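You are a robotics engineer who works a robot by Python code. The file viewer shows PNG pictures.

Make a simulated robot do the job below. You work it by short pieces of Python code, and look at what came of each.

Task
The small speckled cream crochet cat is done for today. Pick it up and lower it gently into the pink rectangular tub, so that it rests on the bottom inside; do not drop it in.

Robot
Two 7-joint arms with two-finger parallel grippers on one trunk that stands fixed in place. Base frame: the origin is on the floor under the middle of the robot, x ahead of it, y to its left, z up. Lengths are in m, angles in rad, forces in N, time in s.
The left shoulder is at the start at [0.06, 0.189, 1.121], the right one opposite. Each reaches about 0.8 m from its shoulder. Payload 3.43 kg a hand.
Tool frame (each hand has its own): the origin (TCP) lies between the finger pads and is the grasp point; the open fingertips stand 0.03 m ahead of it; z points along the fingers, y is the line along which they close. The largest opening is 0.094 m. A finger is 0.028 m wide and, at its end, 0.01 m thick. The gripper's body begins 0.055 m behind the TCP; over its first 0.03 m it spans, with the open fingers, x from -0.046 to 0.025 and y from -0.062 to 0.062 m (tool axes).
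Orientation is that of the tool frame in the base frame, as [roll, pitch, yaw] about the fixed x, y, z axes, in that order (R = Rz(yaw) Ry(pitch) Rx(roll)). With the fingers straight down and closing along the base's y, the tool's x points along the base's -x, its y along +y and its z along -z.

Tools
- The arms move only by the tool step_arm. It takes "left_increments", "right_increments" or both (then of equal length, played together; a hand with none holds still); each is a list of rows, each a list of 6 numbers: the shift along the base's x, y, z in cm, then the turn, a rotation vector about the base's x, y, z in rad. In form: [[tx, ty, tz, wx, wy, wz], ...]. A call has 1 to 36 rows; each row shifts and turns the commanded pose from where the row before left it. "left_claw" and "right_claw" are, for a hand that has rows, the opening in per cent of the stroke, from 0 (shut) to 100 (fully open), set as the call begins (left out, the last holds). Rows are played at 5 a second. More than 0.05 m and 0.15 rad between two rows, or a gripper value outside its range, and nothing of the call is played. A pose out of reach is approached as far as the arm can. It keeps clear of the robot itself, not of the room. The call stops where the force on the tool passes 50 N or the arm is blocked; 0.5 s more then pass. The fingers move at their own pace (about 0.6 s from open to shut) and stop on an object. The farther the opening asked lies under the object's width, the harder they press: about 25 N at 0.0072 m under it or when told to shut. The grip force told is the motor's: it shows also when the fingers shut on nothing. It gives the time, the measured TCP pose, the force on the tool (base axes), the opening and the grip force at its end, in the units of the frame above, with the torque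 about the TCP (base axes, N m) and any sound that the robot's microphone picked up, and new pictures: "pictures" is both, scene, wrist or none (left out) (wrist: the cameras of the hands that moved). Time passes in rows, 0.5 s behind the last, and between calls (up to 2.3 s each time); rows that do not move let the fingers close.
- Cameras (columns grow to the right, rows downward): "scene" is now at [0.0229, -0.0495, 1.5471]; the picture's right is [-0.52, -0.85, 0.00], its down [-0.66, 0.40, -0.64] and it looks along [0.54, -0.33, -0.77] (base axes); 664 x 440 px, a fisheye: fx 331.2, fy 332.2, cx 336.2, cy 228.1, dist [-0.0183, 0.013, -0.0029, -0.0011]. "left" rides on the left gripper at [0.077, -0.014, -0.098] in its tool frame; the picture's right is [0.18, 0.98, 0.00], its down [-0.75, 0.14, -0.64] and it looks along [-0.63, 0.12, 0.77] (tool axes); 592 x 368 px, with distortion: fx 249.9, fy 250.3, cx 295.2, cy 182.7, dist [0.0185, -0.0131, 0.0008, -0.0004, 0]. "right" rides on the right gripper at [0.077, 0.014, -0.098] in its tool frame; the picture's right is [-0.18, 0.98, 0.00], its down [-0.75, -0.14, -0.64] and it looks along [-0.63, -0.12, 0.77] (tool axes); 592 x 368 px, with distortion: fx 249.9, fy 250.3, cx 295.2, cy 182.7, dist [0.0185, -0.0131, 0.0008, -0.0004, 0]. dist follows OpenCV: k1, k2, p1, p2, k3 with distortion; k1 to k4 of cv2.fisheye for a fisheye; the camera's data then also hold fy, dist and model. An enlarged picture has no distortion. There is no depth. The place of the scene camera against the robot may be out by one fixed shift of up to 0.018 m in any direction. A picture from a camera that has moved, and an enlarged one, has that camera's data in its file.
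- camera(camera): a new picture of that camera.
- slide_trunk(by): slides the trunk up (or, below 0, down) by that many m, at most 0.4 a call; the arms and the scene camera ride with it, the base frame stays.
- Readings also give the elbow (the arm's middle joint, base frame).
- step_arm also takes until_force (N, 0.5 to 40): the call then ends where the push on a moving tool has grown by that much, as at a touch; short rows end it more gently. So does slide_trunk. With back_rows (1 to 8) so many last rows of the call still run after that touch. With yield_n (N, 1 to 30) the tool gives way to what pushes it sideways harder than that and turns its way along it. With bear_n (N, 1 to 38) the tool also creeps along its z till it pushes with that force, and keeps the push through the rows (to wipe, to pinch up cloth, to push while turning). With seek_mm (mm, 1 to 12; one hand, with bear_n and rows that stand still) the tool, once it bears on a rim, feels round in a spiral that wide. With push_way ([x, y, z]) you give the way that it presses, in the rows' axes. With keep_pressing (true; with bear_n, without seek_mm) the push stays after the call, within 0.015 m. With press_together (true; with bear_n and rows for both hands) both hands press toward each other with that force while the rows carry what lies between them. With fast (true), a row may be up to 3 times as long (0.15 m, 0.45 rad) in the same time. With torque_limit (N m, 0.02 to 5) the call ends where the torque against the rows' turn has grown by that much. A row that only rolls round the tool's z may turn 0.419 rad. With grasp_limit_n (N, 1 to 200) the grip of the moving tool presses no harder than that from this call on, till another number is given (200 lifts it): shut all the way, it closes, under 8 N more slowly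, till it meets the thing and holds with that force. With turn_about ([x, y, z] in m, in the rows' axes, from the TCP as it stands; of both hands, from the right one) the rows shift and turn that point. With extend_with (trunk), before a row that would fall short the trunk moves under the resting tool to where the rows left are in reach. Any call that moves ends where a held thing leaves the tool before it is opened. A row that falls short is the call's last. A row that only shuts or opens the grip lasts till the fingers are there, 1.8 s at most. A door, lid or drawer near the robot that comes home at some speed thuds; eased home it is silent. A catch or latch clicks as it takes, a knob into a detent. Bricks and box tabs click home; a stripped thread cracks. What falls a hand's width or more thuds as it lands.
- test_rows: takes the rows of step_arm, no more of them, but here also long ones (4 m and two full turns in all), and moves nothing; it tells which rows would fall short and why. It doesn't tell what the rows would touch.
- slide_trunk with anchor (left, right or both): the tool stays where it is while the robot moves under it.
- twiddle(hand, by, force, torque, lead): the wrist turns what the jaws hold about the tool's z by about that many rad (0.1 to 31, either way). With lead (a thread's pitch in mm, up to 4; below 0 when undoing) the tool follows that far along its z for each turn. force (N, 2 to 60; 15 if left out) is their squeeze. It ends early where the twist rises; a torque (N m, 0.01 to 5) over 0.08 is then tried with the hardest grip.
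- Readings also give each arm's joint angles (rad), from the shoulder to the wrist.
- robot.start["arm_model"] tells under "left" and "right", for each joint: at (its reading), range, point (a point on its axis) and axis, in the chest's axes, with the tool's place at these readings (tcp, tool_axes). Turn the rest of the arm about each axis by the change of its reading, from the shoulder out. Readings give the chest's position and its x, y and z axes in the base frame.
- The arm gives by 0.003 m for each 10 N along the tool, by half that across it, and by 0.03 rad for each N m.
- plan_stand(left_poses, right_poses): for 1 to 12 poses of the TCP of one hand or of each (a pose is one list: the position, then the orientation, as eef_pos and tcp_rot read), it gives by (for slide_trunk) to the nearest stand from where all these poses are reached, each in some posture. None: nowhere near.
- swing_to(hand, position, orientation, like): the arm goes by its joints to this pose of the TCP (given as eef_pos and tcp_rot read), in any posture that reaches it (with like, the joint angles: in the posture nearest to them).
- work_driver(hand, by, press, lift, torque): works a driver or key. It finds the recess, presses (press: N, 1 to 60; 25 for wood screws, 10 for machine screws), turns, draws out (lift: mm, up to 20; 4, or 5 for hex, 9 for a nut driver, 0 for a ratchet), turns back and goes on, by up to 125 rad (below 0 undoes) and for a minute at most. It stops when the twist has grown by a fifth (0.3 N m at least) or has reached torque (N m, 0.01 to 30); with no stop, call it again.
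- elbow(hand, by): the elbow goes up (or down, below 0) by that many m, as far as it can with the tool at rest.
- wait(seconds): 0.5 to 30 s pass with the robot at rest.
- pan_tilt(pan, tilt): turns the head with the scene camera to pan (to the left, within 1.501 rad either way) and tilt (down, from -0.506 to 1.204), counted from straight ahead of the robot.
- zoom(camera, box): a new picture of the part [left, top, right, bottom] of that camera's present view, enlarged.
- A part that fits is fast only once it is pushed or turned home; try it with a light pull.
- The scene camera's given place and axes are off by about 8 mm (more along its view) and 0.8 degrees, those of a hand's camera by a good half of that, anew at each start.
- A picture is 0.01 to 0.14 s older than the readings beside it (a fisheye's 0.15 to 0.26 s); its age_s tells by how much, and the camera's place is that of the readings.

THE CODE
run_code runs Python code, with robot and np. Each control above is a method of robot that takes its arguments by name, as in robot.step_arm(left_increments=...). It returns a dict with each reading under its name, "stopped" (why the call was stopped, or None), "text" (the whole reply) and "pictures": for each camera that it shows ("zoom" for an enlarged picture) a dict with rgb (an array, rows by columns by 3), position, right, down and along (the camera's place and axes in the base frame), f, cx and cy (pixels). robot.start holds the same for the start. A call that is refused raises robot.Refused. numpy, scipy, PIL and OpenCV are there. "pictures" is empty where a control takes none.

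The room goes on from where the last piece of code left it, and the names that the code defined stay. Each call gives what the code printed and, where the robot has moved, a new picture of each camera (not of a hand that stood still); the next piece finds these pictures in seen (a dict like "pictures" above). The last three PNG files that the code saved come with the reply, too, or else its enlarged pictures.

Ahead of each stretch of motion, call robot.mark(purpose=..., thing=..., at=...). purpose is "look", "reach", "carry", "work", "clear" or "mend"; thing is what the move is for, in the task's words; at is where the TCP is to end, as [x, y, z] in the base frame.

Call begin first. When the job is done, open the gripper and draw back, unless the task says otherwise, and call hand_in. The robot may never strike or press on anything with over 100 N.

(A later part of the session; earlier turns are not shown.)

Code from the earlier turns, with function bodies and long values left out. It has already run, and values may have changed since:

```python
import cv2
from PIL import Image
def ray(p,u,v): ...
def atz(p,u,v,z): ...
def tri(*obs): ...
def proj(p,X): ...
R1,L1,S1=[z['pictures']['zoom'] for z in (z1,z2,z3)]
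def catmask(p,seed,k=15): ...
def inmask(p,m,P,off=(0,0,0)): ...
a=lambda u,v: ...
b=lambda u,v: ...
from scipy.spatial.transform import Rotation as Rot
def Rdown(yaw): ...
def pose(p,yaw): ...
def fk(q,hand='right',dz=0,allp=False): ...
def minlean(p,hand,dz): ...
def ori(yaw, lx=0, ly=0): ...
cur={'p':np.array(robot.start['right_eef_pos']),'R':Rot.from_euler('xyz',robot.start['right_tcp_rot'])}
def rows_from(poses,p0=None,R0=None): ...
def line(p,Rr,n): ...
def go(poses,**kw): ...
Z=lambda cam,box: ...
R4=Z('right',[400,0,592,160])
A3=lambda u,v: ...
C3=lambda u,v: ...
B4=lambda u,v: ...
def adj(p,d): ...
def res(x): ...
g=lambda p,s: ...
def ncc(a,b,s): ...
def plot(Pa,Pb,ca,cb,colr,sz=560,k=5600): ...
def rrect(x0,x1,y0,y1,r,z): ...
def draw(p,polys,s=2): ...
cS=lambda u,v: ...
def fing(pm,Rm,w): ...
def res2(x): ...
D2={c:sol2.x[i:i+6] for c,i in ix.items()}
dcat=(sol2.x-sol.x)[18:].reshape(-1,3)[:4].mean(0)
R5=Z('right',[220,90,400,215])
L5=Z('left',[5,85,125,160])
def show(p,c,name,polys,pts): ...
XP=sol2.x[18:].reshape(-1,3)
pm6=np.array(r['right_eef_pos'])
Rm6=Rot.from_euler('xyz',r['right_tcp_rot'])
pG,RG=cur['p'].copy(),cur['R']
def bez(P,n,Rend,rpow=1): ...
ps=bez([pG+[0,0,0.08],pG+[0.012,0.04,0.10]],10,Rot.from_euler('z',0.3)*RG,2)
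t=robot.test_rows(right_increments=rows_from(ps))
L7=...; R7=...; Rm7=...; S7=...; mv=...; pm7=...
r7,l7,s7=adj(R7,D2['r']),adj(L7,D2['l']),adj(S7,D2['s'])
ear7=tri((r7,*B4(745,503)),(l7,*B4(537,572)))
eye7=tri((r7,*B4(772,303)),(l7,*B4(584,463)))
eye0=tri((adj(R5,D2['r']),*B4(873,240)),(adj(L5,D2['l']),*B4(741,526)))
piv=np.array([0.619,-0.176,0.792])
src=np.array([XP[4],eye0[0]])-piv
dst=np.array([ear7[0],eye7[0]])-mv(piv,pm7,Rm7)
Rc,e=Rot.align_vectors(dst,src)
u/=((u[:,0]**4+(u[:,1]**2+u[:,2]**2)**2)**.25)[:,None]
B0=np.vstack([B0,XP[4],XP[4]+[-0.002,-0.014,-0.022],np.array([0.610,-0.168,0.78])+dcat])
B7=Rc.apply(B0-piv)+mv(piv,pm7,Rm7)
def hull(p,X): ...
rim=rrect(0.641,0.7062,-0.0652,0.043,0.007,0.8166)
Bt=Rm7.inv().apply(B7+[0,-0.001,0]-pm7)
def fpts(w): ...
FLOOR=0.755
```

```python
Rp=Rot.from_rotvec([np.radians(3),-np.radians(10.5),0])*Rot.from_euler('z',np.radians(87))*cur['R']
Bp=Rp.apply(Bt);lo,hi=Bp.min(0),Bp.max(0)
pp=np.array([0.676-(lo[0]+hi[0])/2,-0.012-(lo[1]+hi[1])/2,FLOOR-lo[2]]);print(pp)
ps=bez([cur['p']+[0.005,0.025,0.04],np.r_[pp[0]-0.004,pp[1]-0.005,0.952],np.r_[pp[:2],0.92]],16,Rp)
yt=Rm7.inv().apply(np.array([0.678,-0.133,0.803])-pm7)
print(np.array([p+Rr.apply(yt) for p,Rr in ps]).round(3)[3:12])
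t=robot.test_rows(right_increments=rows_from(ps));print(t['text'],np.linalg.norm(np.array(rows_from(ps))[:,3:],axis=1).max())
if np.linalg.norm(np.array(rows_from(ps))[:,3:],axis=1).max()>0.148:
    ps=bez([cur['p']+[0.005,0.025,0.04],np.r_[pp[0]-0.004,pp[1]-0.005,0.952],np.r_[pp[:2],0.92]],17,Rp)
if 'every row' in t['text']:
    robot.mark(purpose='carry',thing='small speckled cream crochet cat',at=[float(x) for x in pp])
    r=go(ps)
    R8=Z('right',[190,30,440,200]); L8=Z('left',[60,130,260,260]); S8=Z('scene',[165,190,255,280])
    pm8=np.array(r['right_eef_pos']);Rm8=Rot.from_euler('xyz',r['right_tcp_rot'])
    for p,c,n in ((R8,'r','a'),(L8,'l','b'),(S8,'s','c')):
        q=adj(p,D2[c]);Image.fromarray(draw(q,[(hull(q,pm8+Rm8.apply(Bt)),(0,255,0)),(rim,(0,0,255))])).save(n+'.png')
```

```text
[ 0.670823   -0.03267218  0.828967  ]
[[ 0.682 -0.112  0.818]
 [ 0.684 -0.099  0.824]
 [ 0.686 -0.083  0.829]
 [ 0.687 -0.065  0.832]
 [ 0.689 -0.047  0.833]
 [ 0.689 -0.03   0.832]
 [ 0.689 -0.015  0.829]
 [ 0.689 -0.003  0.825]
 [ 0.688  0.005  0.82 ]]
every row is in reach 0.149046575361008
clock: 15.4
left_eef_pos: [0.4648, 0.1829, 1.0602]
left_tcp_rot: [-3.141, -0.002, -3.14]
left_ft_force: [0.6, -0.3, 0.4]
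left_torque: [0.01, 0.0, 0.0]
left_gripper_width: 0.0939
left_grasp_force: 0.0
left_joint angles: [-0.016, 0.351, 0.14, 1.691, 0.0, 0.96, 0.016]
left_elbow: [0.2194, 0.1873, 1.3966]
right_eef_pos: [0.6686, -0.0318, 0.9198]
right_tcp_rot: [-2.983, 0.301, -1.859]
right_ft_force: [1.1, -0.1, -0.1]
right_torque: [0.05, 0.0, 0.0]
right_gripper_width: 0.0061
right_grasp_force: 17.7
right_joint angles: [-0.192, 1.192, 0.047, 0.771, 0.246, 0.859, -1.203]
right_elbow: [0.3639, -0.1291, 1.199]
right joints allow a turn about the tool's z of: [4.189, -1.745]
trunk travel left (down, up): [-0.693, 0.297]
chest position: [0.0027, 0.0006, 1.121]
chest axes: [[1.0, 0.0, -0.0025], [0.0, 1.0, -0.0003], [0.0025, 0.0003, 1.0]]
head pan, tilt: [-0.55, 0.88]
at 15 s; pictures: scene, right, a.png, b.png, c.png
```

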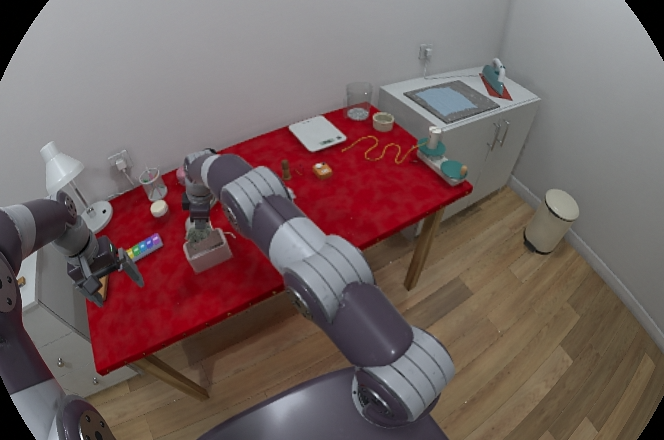

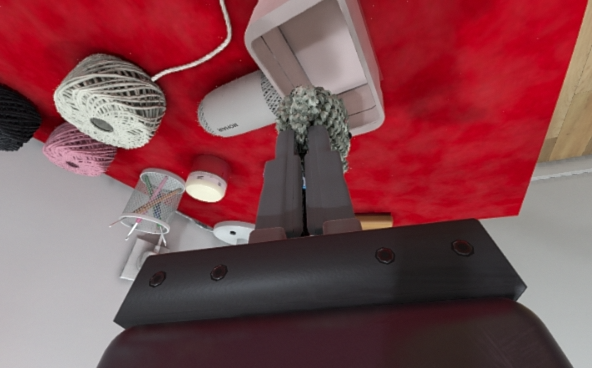

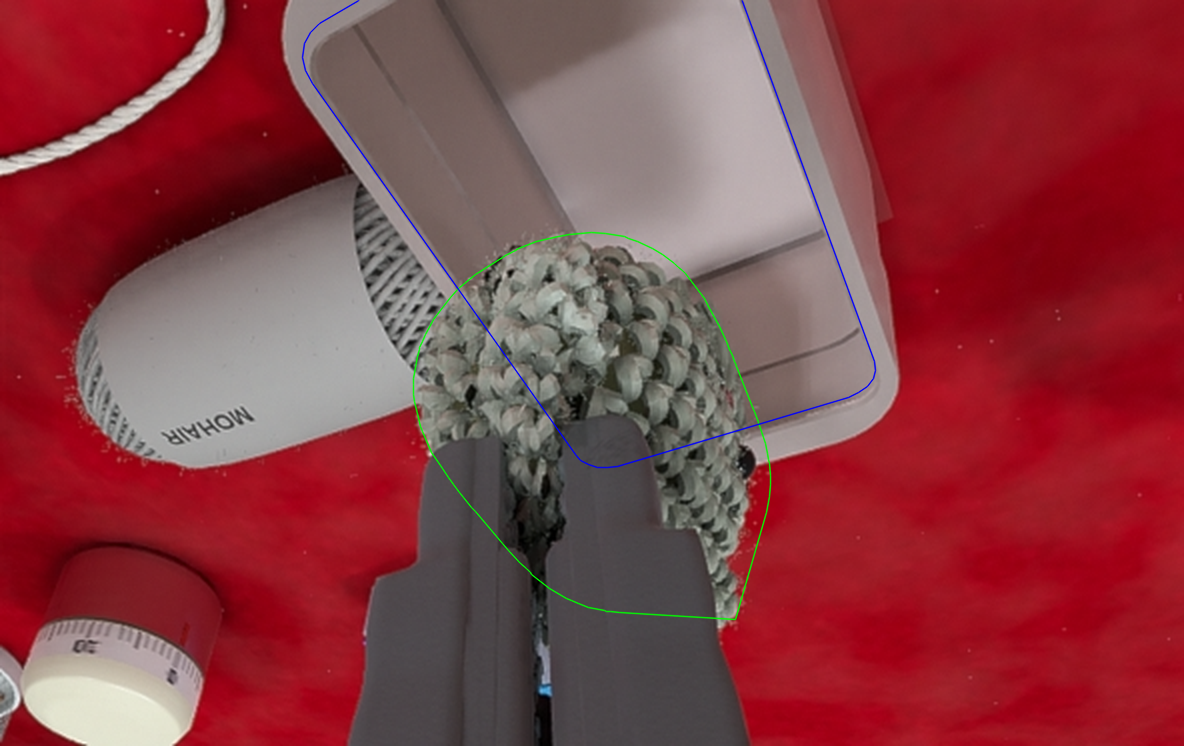

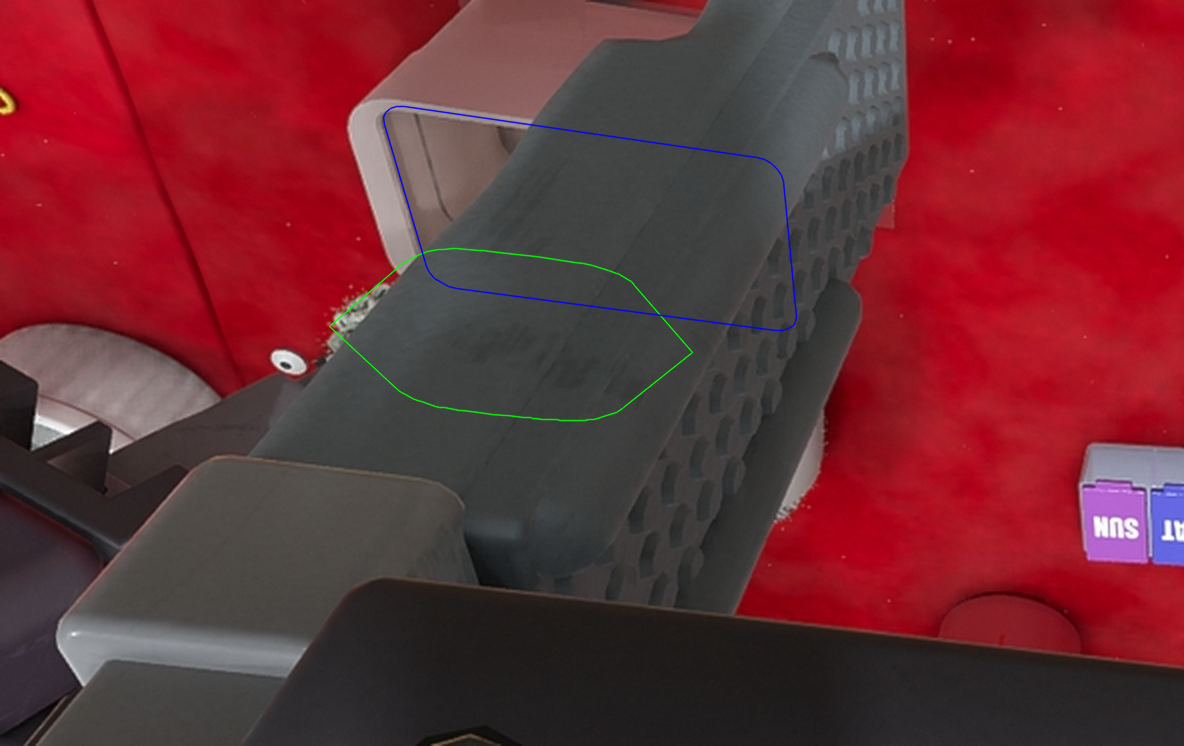

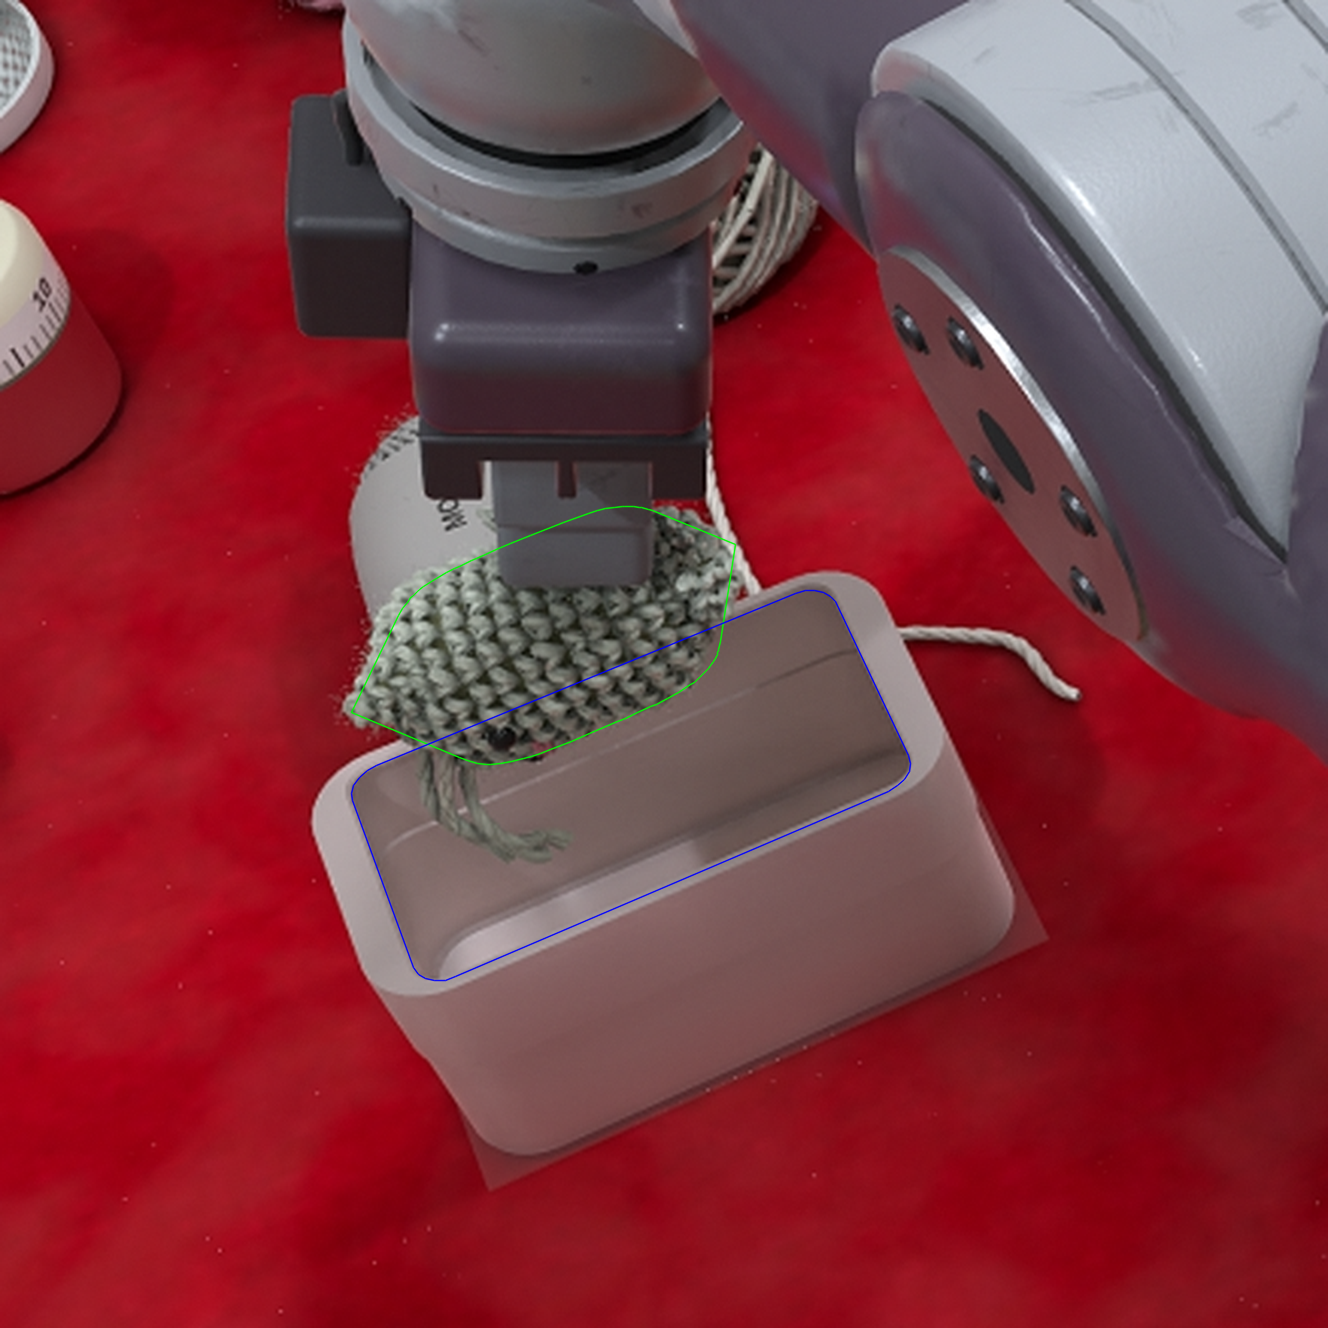

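```python
r8=adj(R8,D2['r']);r4=adj(R4,D2['r']);s1=adj(S1,D2['s'])
print('rim far',atz(r8,*B4(385,180),0.8166).round(4),'near',atz(r8,*B4(800,165),0.8166).round(4),'left',atz(r8,*B4(810,413),0.8166).round(4),'plate corner',atz(r8,*B4(892,217),0.7485).round(4),atz(s1,236,549,0.7485).round(4))
for z in (0.749,0.752,0.755,0.758):
    print(z,'far edge x',atz(r8,*B4(530,140),z)[0].round(4),atz(r4,*B4(780,378),z)[0].round(4),atz(s1,*cS(600,476),z)[0].round(4),'| top of fillet',atz(r8,*B4(519,140),z)[0].round(4),atz(r4,*B4(780,387),z)[0].round(4))
Image.fromarray(R8['rgb'][0:200,140:460]).resize((1280,800),Image.LANCZOS).save('a.png')
```

```text
rim far [ 0.7055 -0.0387  0.8166] near [ 0.6413 -0.0106  0.8166] left [0.6561 0.0444 0.8166] plate corner [0.6371 0.0571 0.7485] [0.638  0.0531 0.7485]
0.749 far edge x 0.7054 0.7095 0.709 | top of fillet 0.7077 0.7118
0.752 far edge x 0.7043 0.707 0.7064 | top of fillet 0.7065 0.7093
0.755 far edge x 0.7031 0.7045 0.7038 | top of fillet 0.7053 0.7068
0.758 far edge x 0.7019 0.702 0.7012 | top of fillet 0.7041 0.7043
at 15 s; pictures: a.png
```

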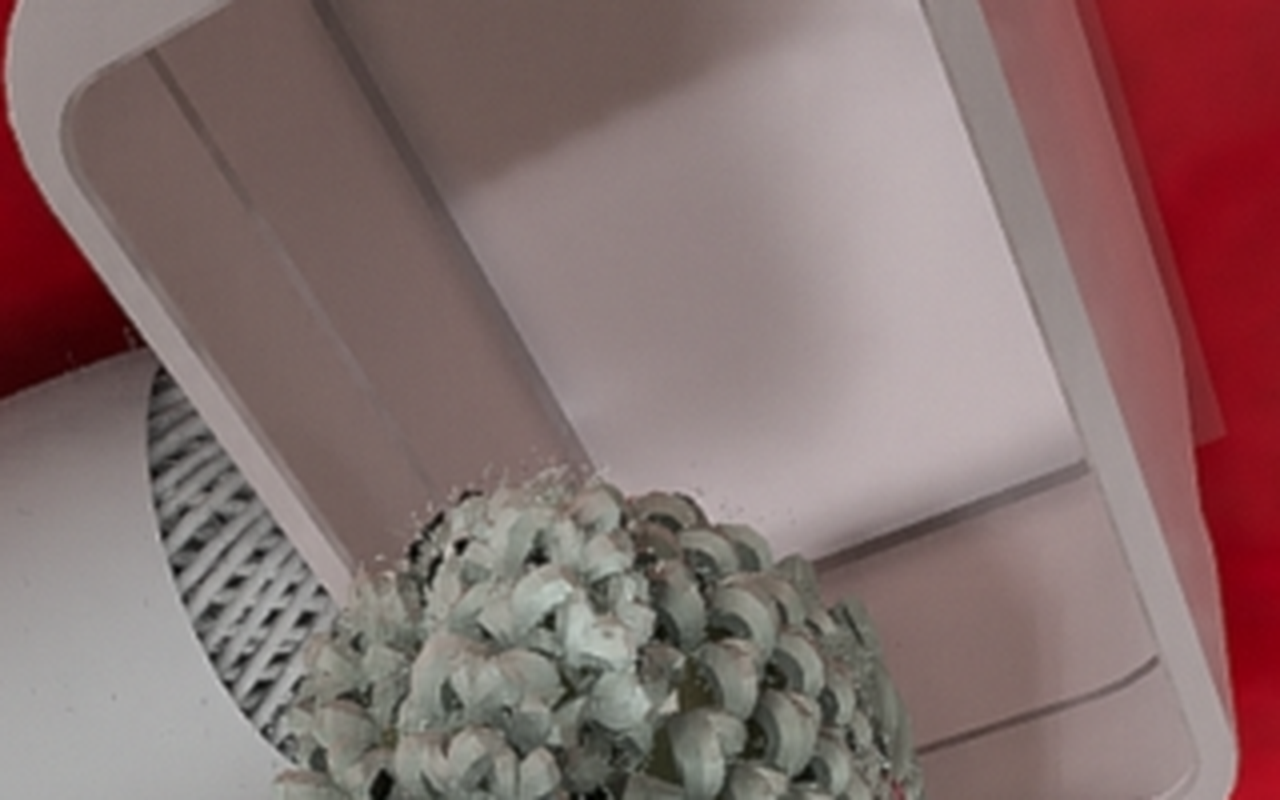

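```python
pe=np.array([pp[0]+0.0005,pp[1],0.8225])
ps=line(pe,Rp,14)
t=robot.test_rows(right_increments=rows_from(ps));print(t['text'])
if 'every row' in t['text']:
    robot.mark(purpose='carry',thing='small speckled cream crochet cat',at=[float(x) for x in pe])
    r=go(ps,until_force=3)
    R9=Z('right',[190,30,440,200]); L9=Z('left',[100,115,200,190]); S9=Z('scene',[170,205,245,280])
    pm9=np.array(r['right_eef_pos']);Rm9=Rot.from_euler('xyz',r['right_tcp_rot'])
    for p,c,n in ((R9,'r','a'),(L9,'l','b'),(S9,'s','c')):
        q=adj(p,D2[c]);Image.fromarray(draw(q,[(hull(q,pm9+Rm9.apply(Bt)),(0,255,0)),(rim,(0,0,255))])).save(n+'.png')
```

```text
every row is in reach
clock: 22.3
left_eef_pos: [0.4648, 0.1828, 1.0602]
left_tcp_rot: [-3.141, -0.002, -3.14]
left_ft_force: [0.0, 0.1, -0.3]
left_torque: [0.02, 0.0, 0.0]
left_gripper_width: 0.0939
left_grasp_force: 0.1
left_joint angles: [-0.016, 0.351, 0.14, 1.691, 0.0, 0.96, 0.016]
left_elbow: [0.2194, 0.1873, 1.3966]
right_eef_pos: [0.6693, -0.032, 0.8225]
right_tcp_rot: [-2.98, 0.3, -1.86]
right_ft_force: [0.4, -0.3, 0.6]
right_torque: [0.04, 0.01, 0.01]
right_gripper_width: 0.0061
right_grasp_force: 18.0
right_joint angles: [-0.192, 1.421, 0.051, 0.632, 0.269, 0.768, -1.236]
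right_elbow: [0.3729, -0.1264, 1.1257]
right joints allow a turn about the tool's z of: [4.189, -1.745]
trunk travel left (down, up): [-0.693, 0.297]
chest position: [0.0027, 0.0005, 1.121]
chest axes: [[1.0, 0.0, -0.0025], [0.0, 1.0, -0.0003], [0.0025, 0.0003, 1.0]]
head pan, tilt: [-0.55, 0.88]
at 22 s; pictures: scene, right, a.png, b.png, c.png
```

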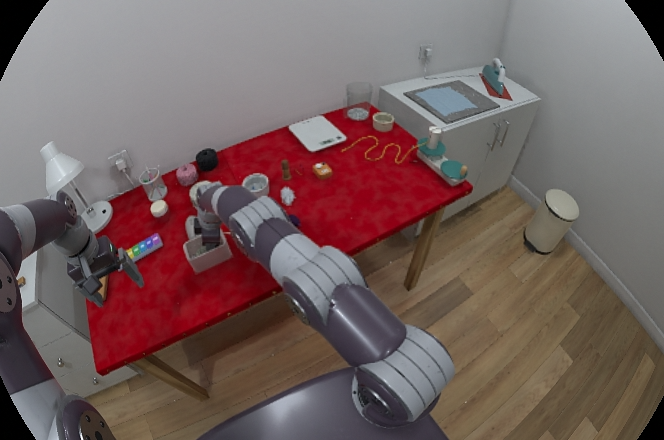

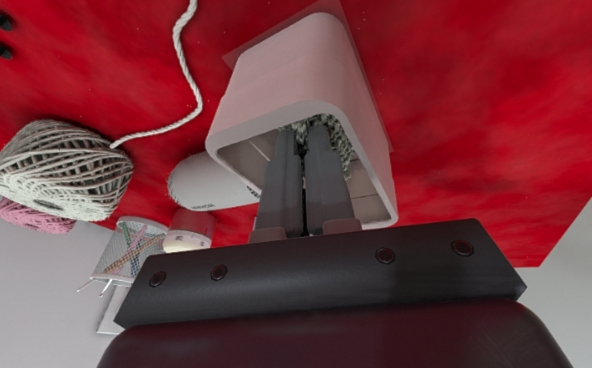

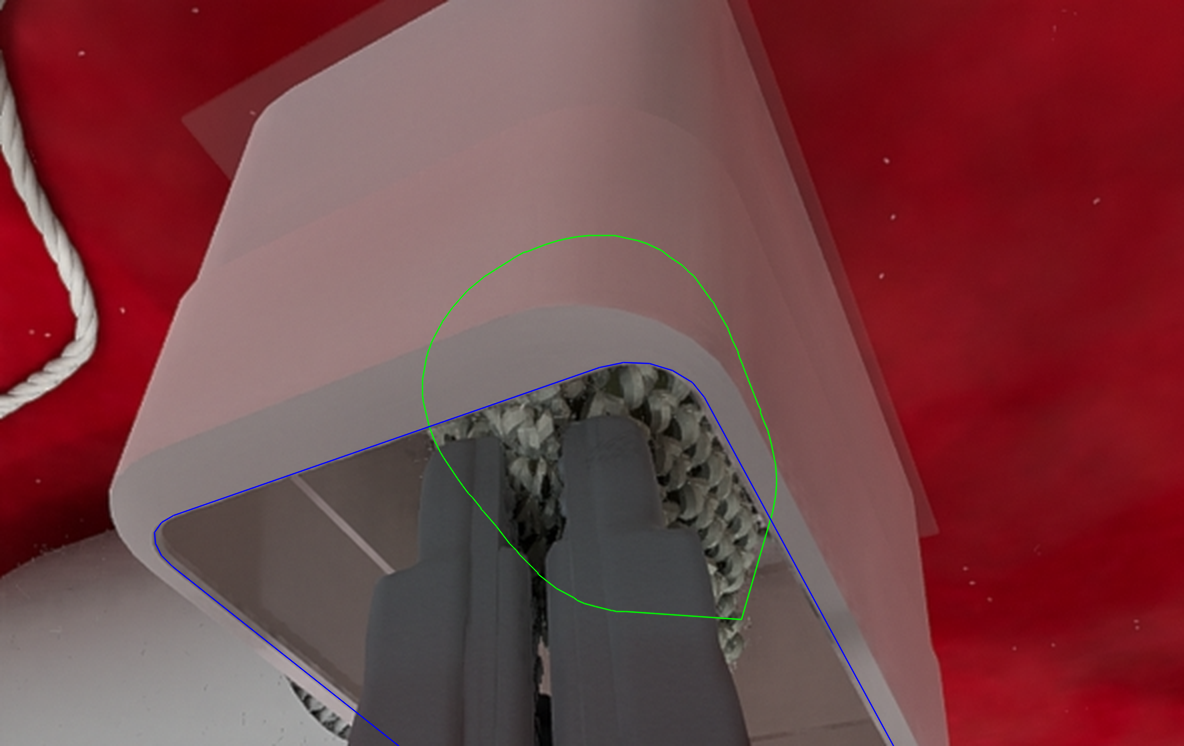

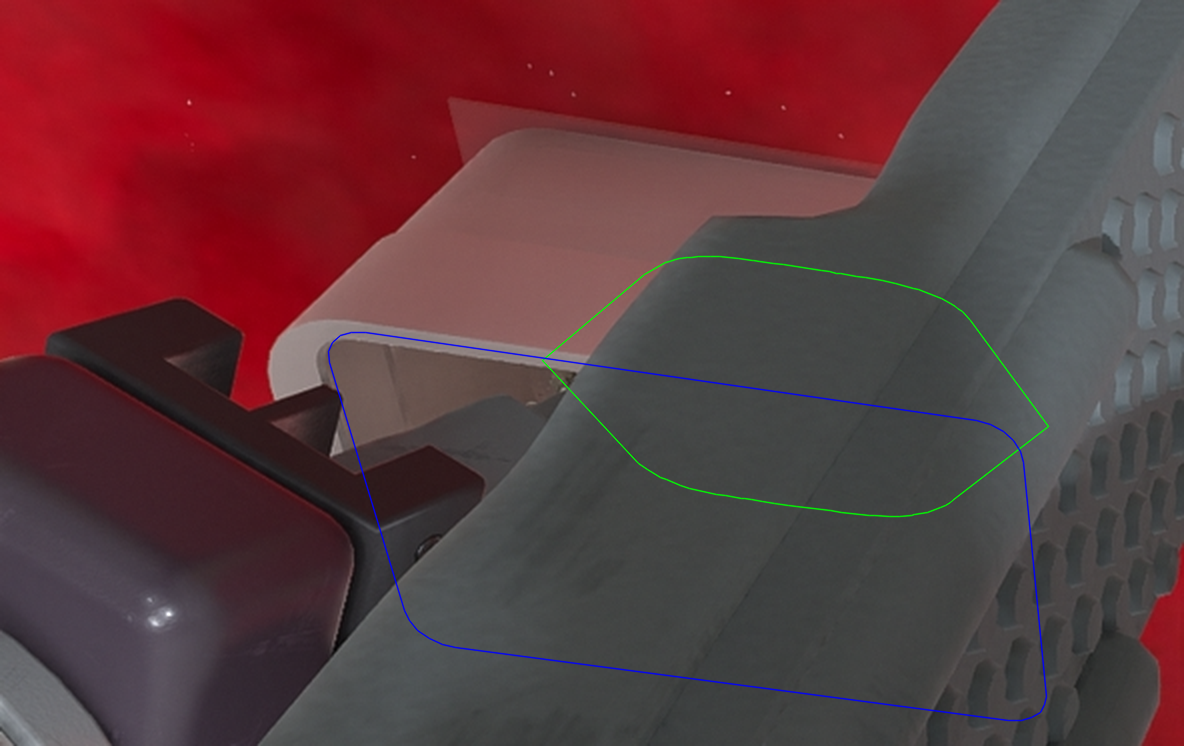

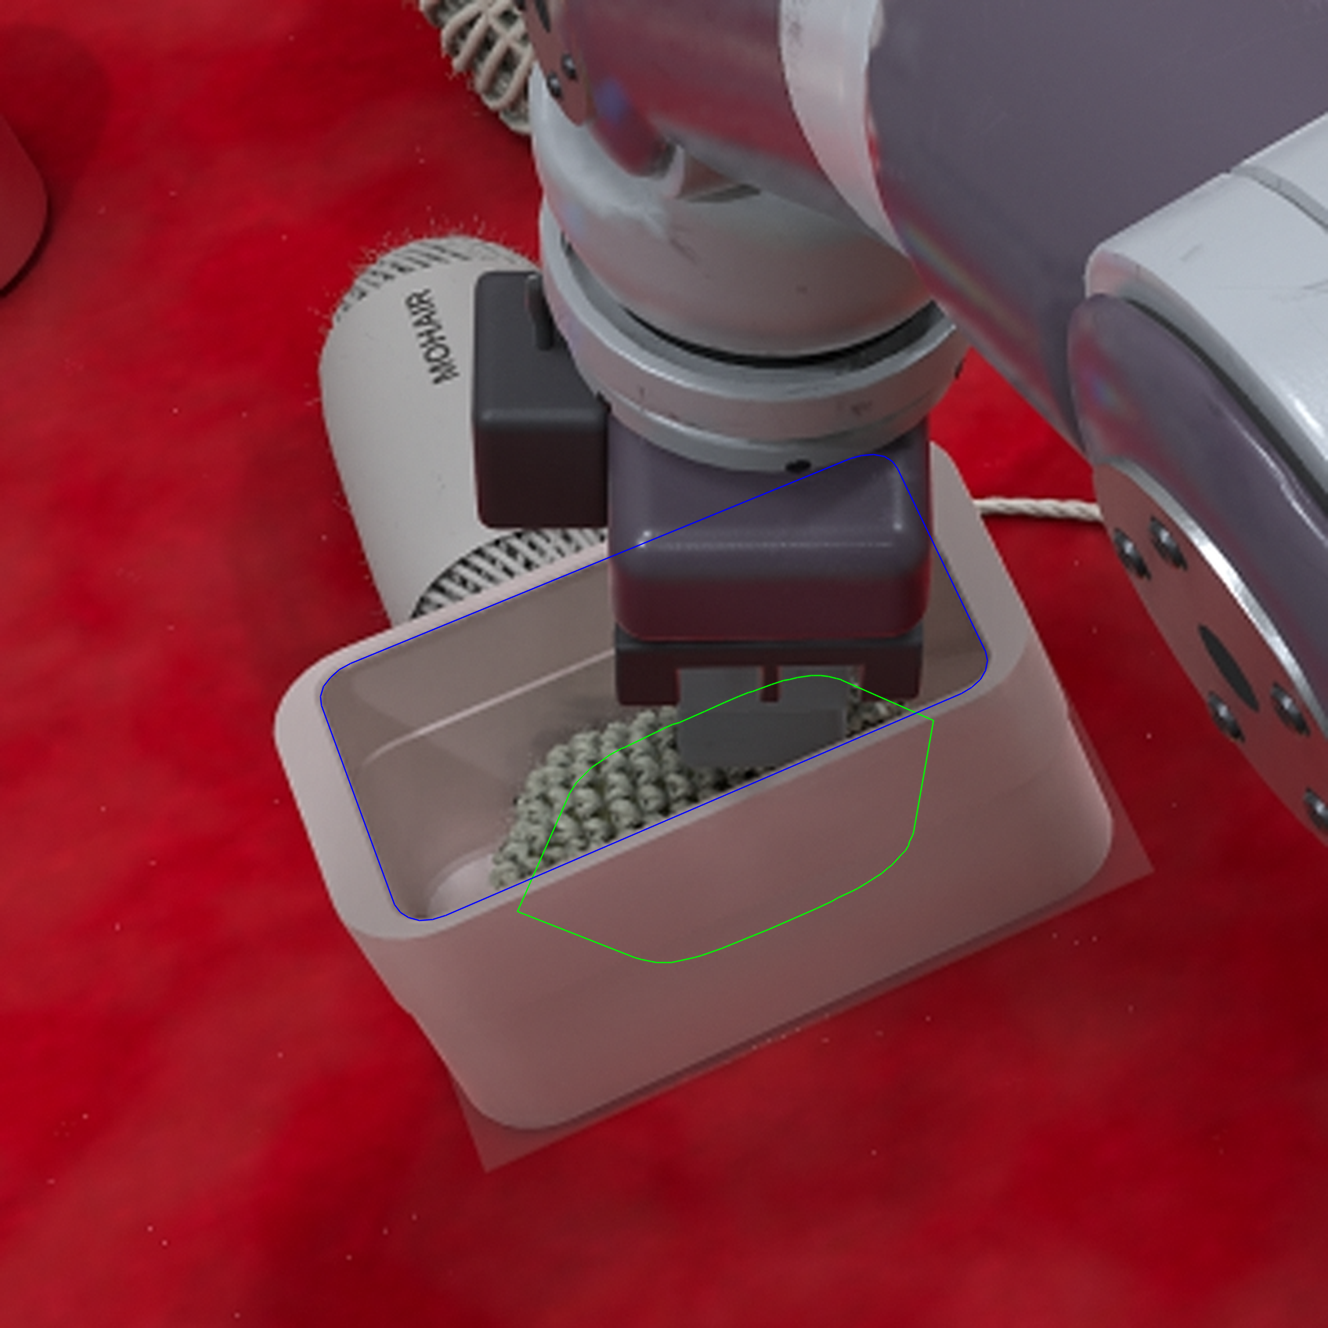

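```python
p1=cur['p']+[-0.006,-0.009,0.055]; p2=np.array([0.635,-0.05,0.98])
print(robot.test_rows(right_increments=rows_from([(p1,Rp),(p2,Rp)]))['text'])
robot.mark(purpose='clear',thing='small speckled cream crochet cat',at=[float(x) for x in p2])
r=go([(cur['p'].copy(),Rp)]*3+line(p1,Rp,6),right_claw=23)
R10=Z('right',[190,20,440,190]); S10=Z('scene',[170,205,245,280])
```

```text
every row is in reach
clock: 24.6
left_eef_pos: [0.4647, 0.1829, 1.0602]
left_tcp_rot: [-3.141, -0.002, -3.14]
left_ft_force: [-0.4, 0.1, 0.0]
left_torque: [0.0, 0.0, -0.01]
left_gripper_width: 0.0939
left_grasp_force: 0.1
left_joint angles: [-0.016, 0.351, 0.14, 1.691, 0.0, 0.96, 0.016]
left_elbow: [0.2194, 0.1873, 1.3966]
right_eef_pos: [0.6634, -0.0405, 0.8787]
right_tcp_rot: [-2.981, 0.302, -1.86]
right_ft_force: [1.6, -0.9, 0.1]
right_torque: [-0.04, 0.01, -0.03]
right_gripper_width: 0.0216
right_grasp_force: 0.1
right_joint angles: [-0.18, 1.216, 0.105, 0.787, 0.274, 0.768, -1.25]
right_elbow: [0.367, -0.1334, 1.1813]
right joints allow a turn about the tool's z of: [4.189, -1.745]
trunk travel left (down, up): [-0.693, 0.297]
chest position: [0.0026, 0.0006, 1.121]
chest axes: [[1.0, 0.0, -0.0024], [0.0, 1.0, -0.0003], [0.0024, 0.0003, 1.0]]
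head pan, tilt: [-0.55, 0.88]
at 25 s; pictures: scene, right, 069_zoom.png, 070_zoom.png
```

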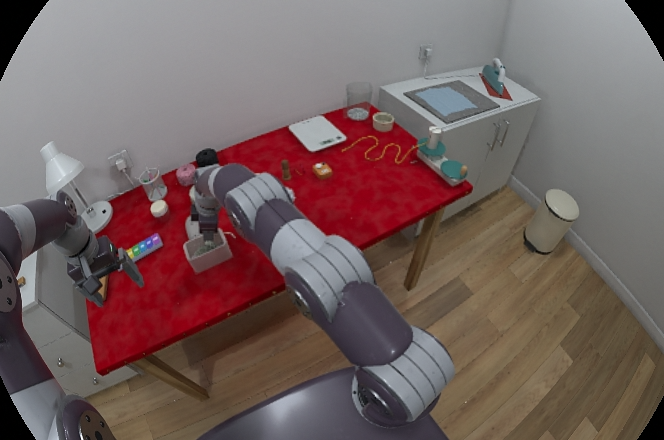

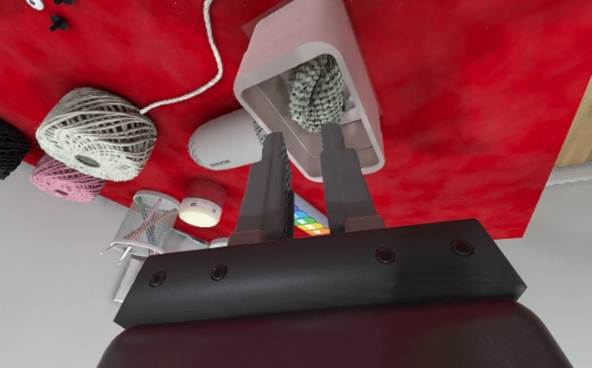

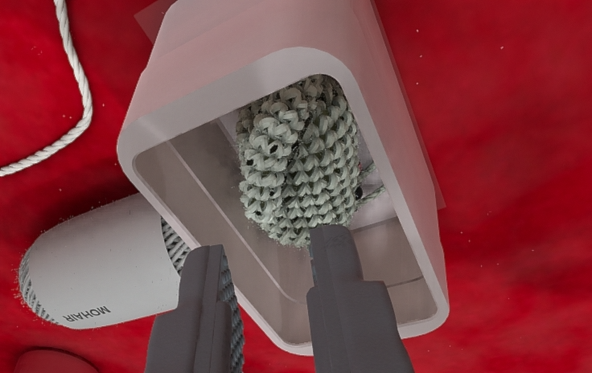

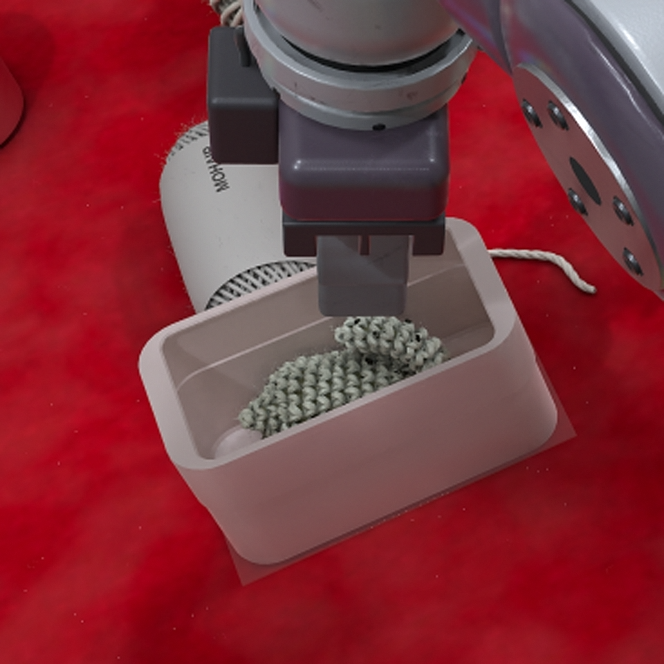

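```python
r=go(line(p2,Rp,6),right_claw=100)
c_=proj(robot.camera(camera='right')['pictures']['right'],np.array([0.674,-0.011,0.79]))[0]
R11=Z('right',[int(c_[0]-100),max(0,int(c_[1]-65)),int(c_[0]+100),int(c_[1]+75)]); S11=Z('scene',[175,215,240,280])
print(tri((adj(R10,D2['r']),259,211),(adj(S10,D2['s']),343,336)))
```

```text
clock: 26.2
left_eef_pos: [0.4648, 0.1828, 1.0601]
left_tcp_rot: [-3.141, -0.002, -3.14]
left_ft_force: [0.0, 0.5, 1.1]
left_torque: [-0.01, 0.02, -0.01]
left_gripper_width: 0.0939
left_grasp_force: 0.1
left_joint angles: [-0.016, 0.353, 0.138, 1.691, 0.0, 0.96, 0.016]
left_elbow: [0.2194, 0.1873, 1.3966]
right_eef_pos: [0.6332, -0.0496, 0.9802]
right_tcp_rot: [-2.978, 0.3, -1.861]
right_ft_force: [-0.2, 0.6, 0.1]
right_torque: [0.0, 0.01, -0.02]
right_gripper_width: 0.094
right_grasp_force: 0.0
right_joint angles: [-0.173, 0.873, 0.159, 1.04, 0.267, 0.801, -1.244]
right_elbow: [0.3305, -0.1369, 1.2739]
right joints allow a turn about the tool's z of: [4.189, -1.745]
trunk travel left (down, up): [-0.693, 0.297]
chest position: [0.0025, 0.0005, 1.121]
chest axes: [[1.0, 0.0, -0.0023], [0.0, 1.0, -0.0003], [0.0023, 0.0003, 1.0]]
head pan, tilt: [-0.55, 0.88]
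(array([ 0.6888, -0.0152,  0.7982]), [0.0004, 0.0004])
at 26 s; pictures: scene, right, 074_zoom.png, 075_zoom.png
```

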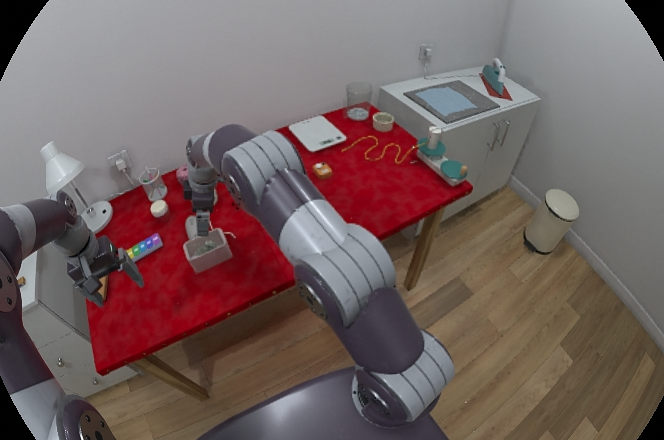

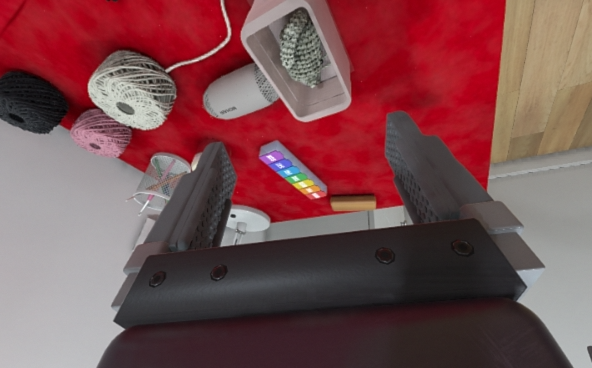

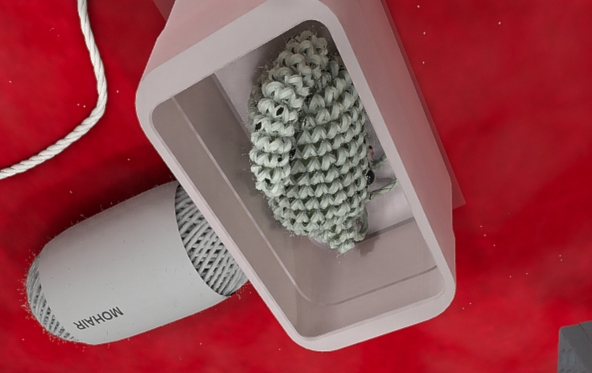

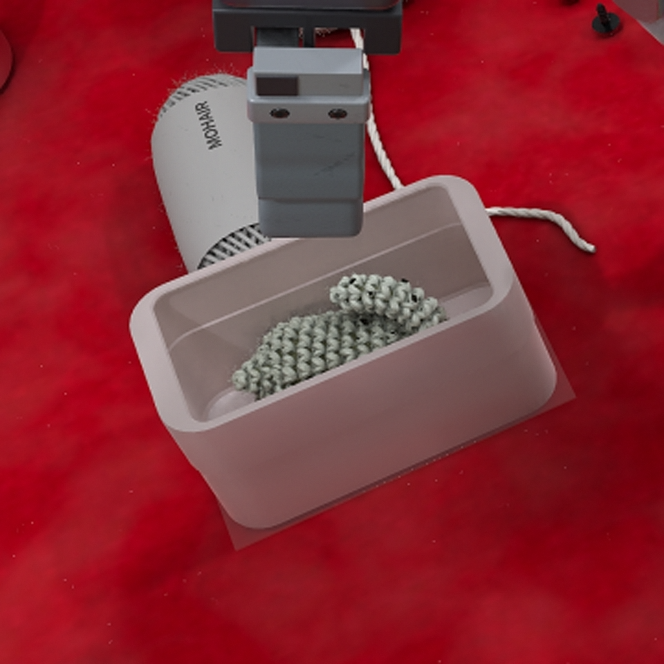

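Request:
hand_in()

```text
Handed in.
```

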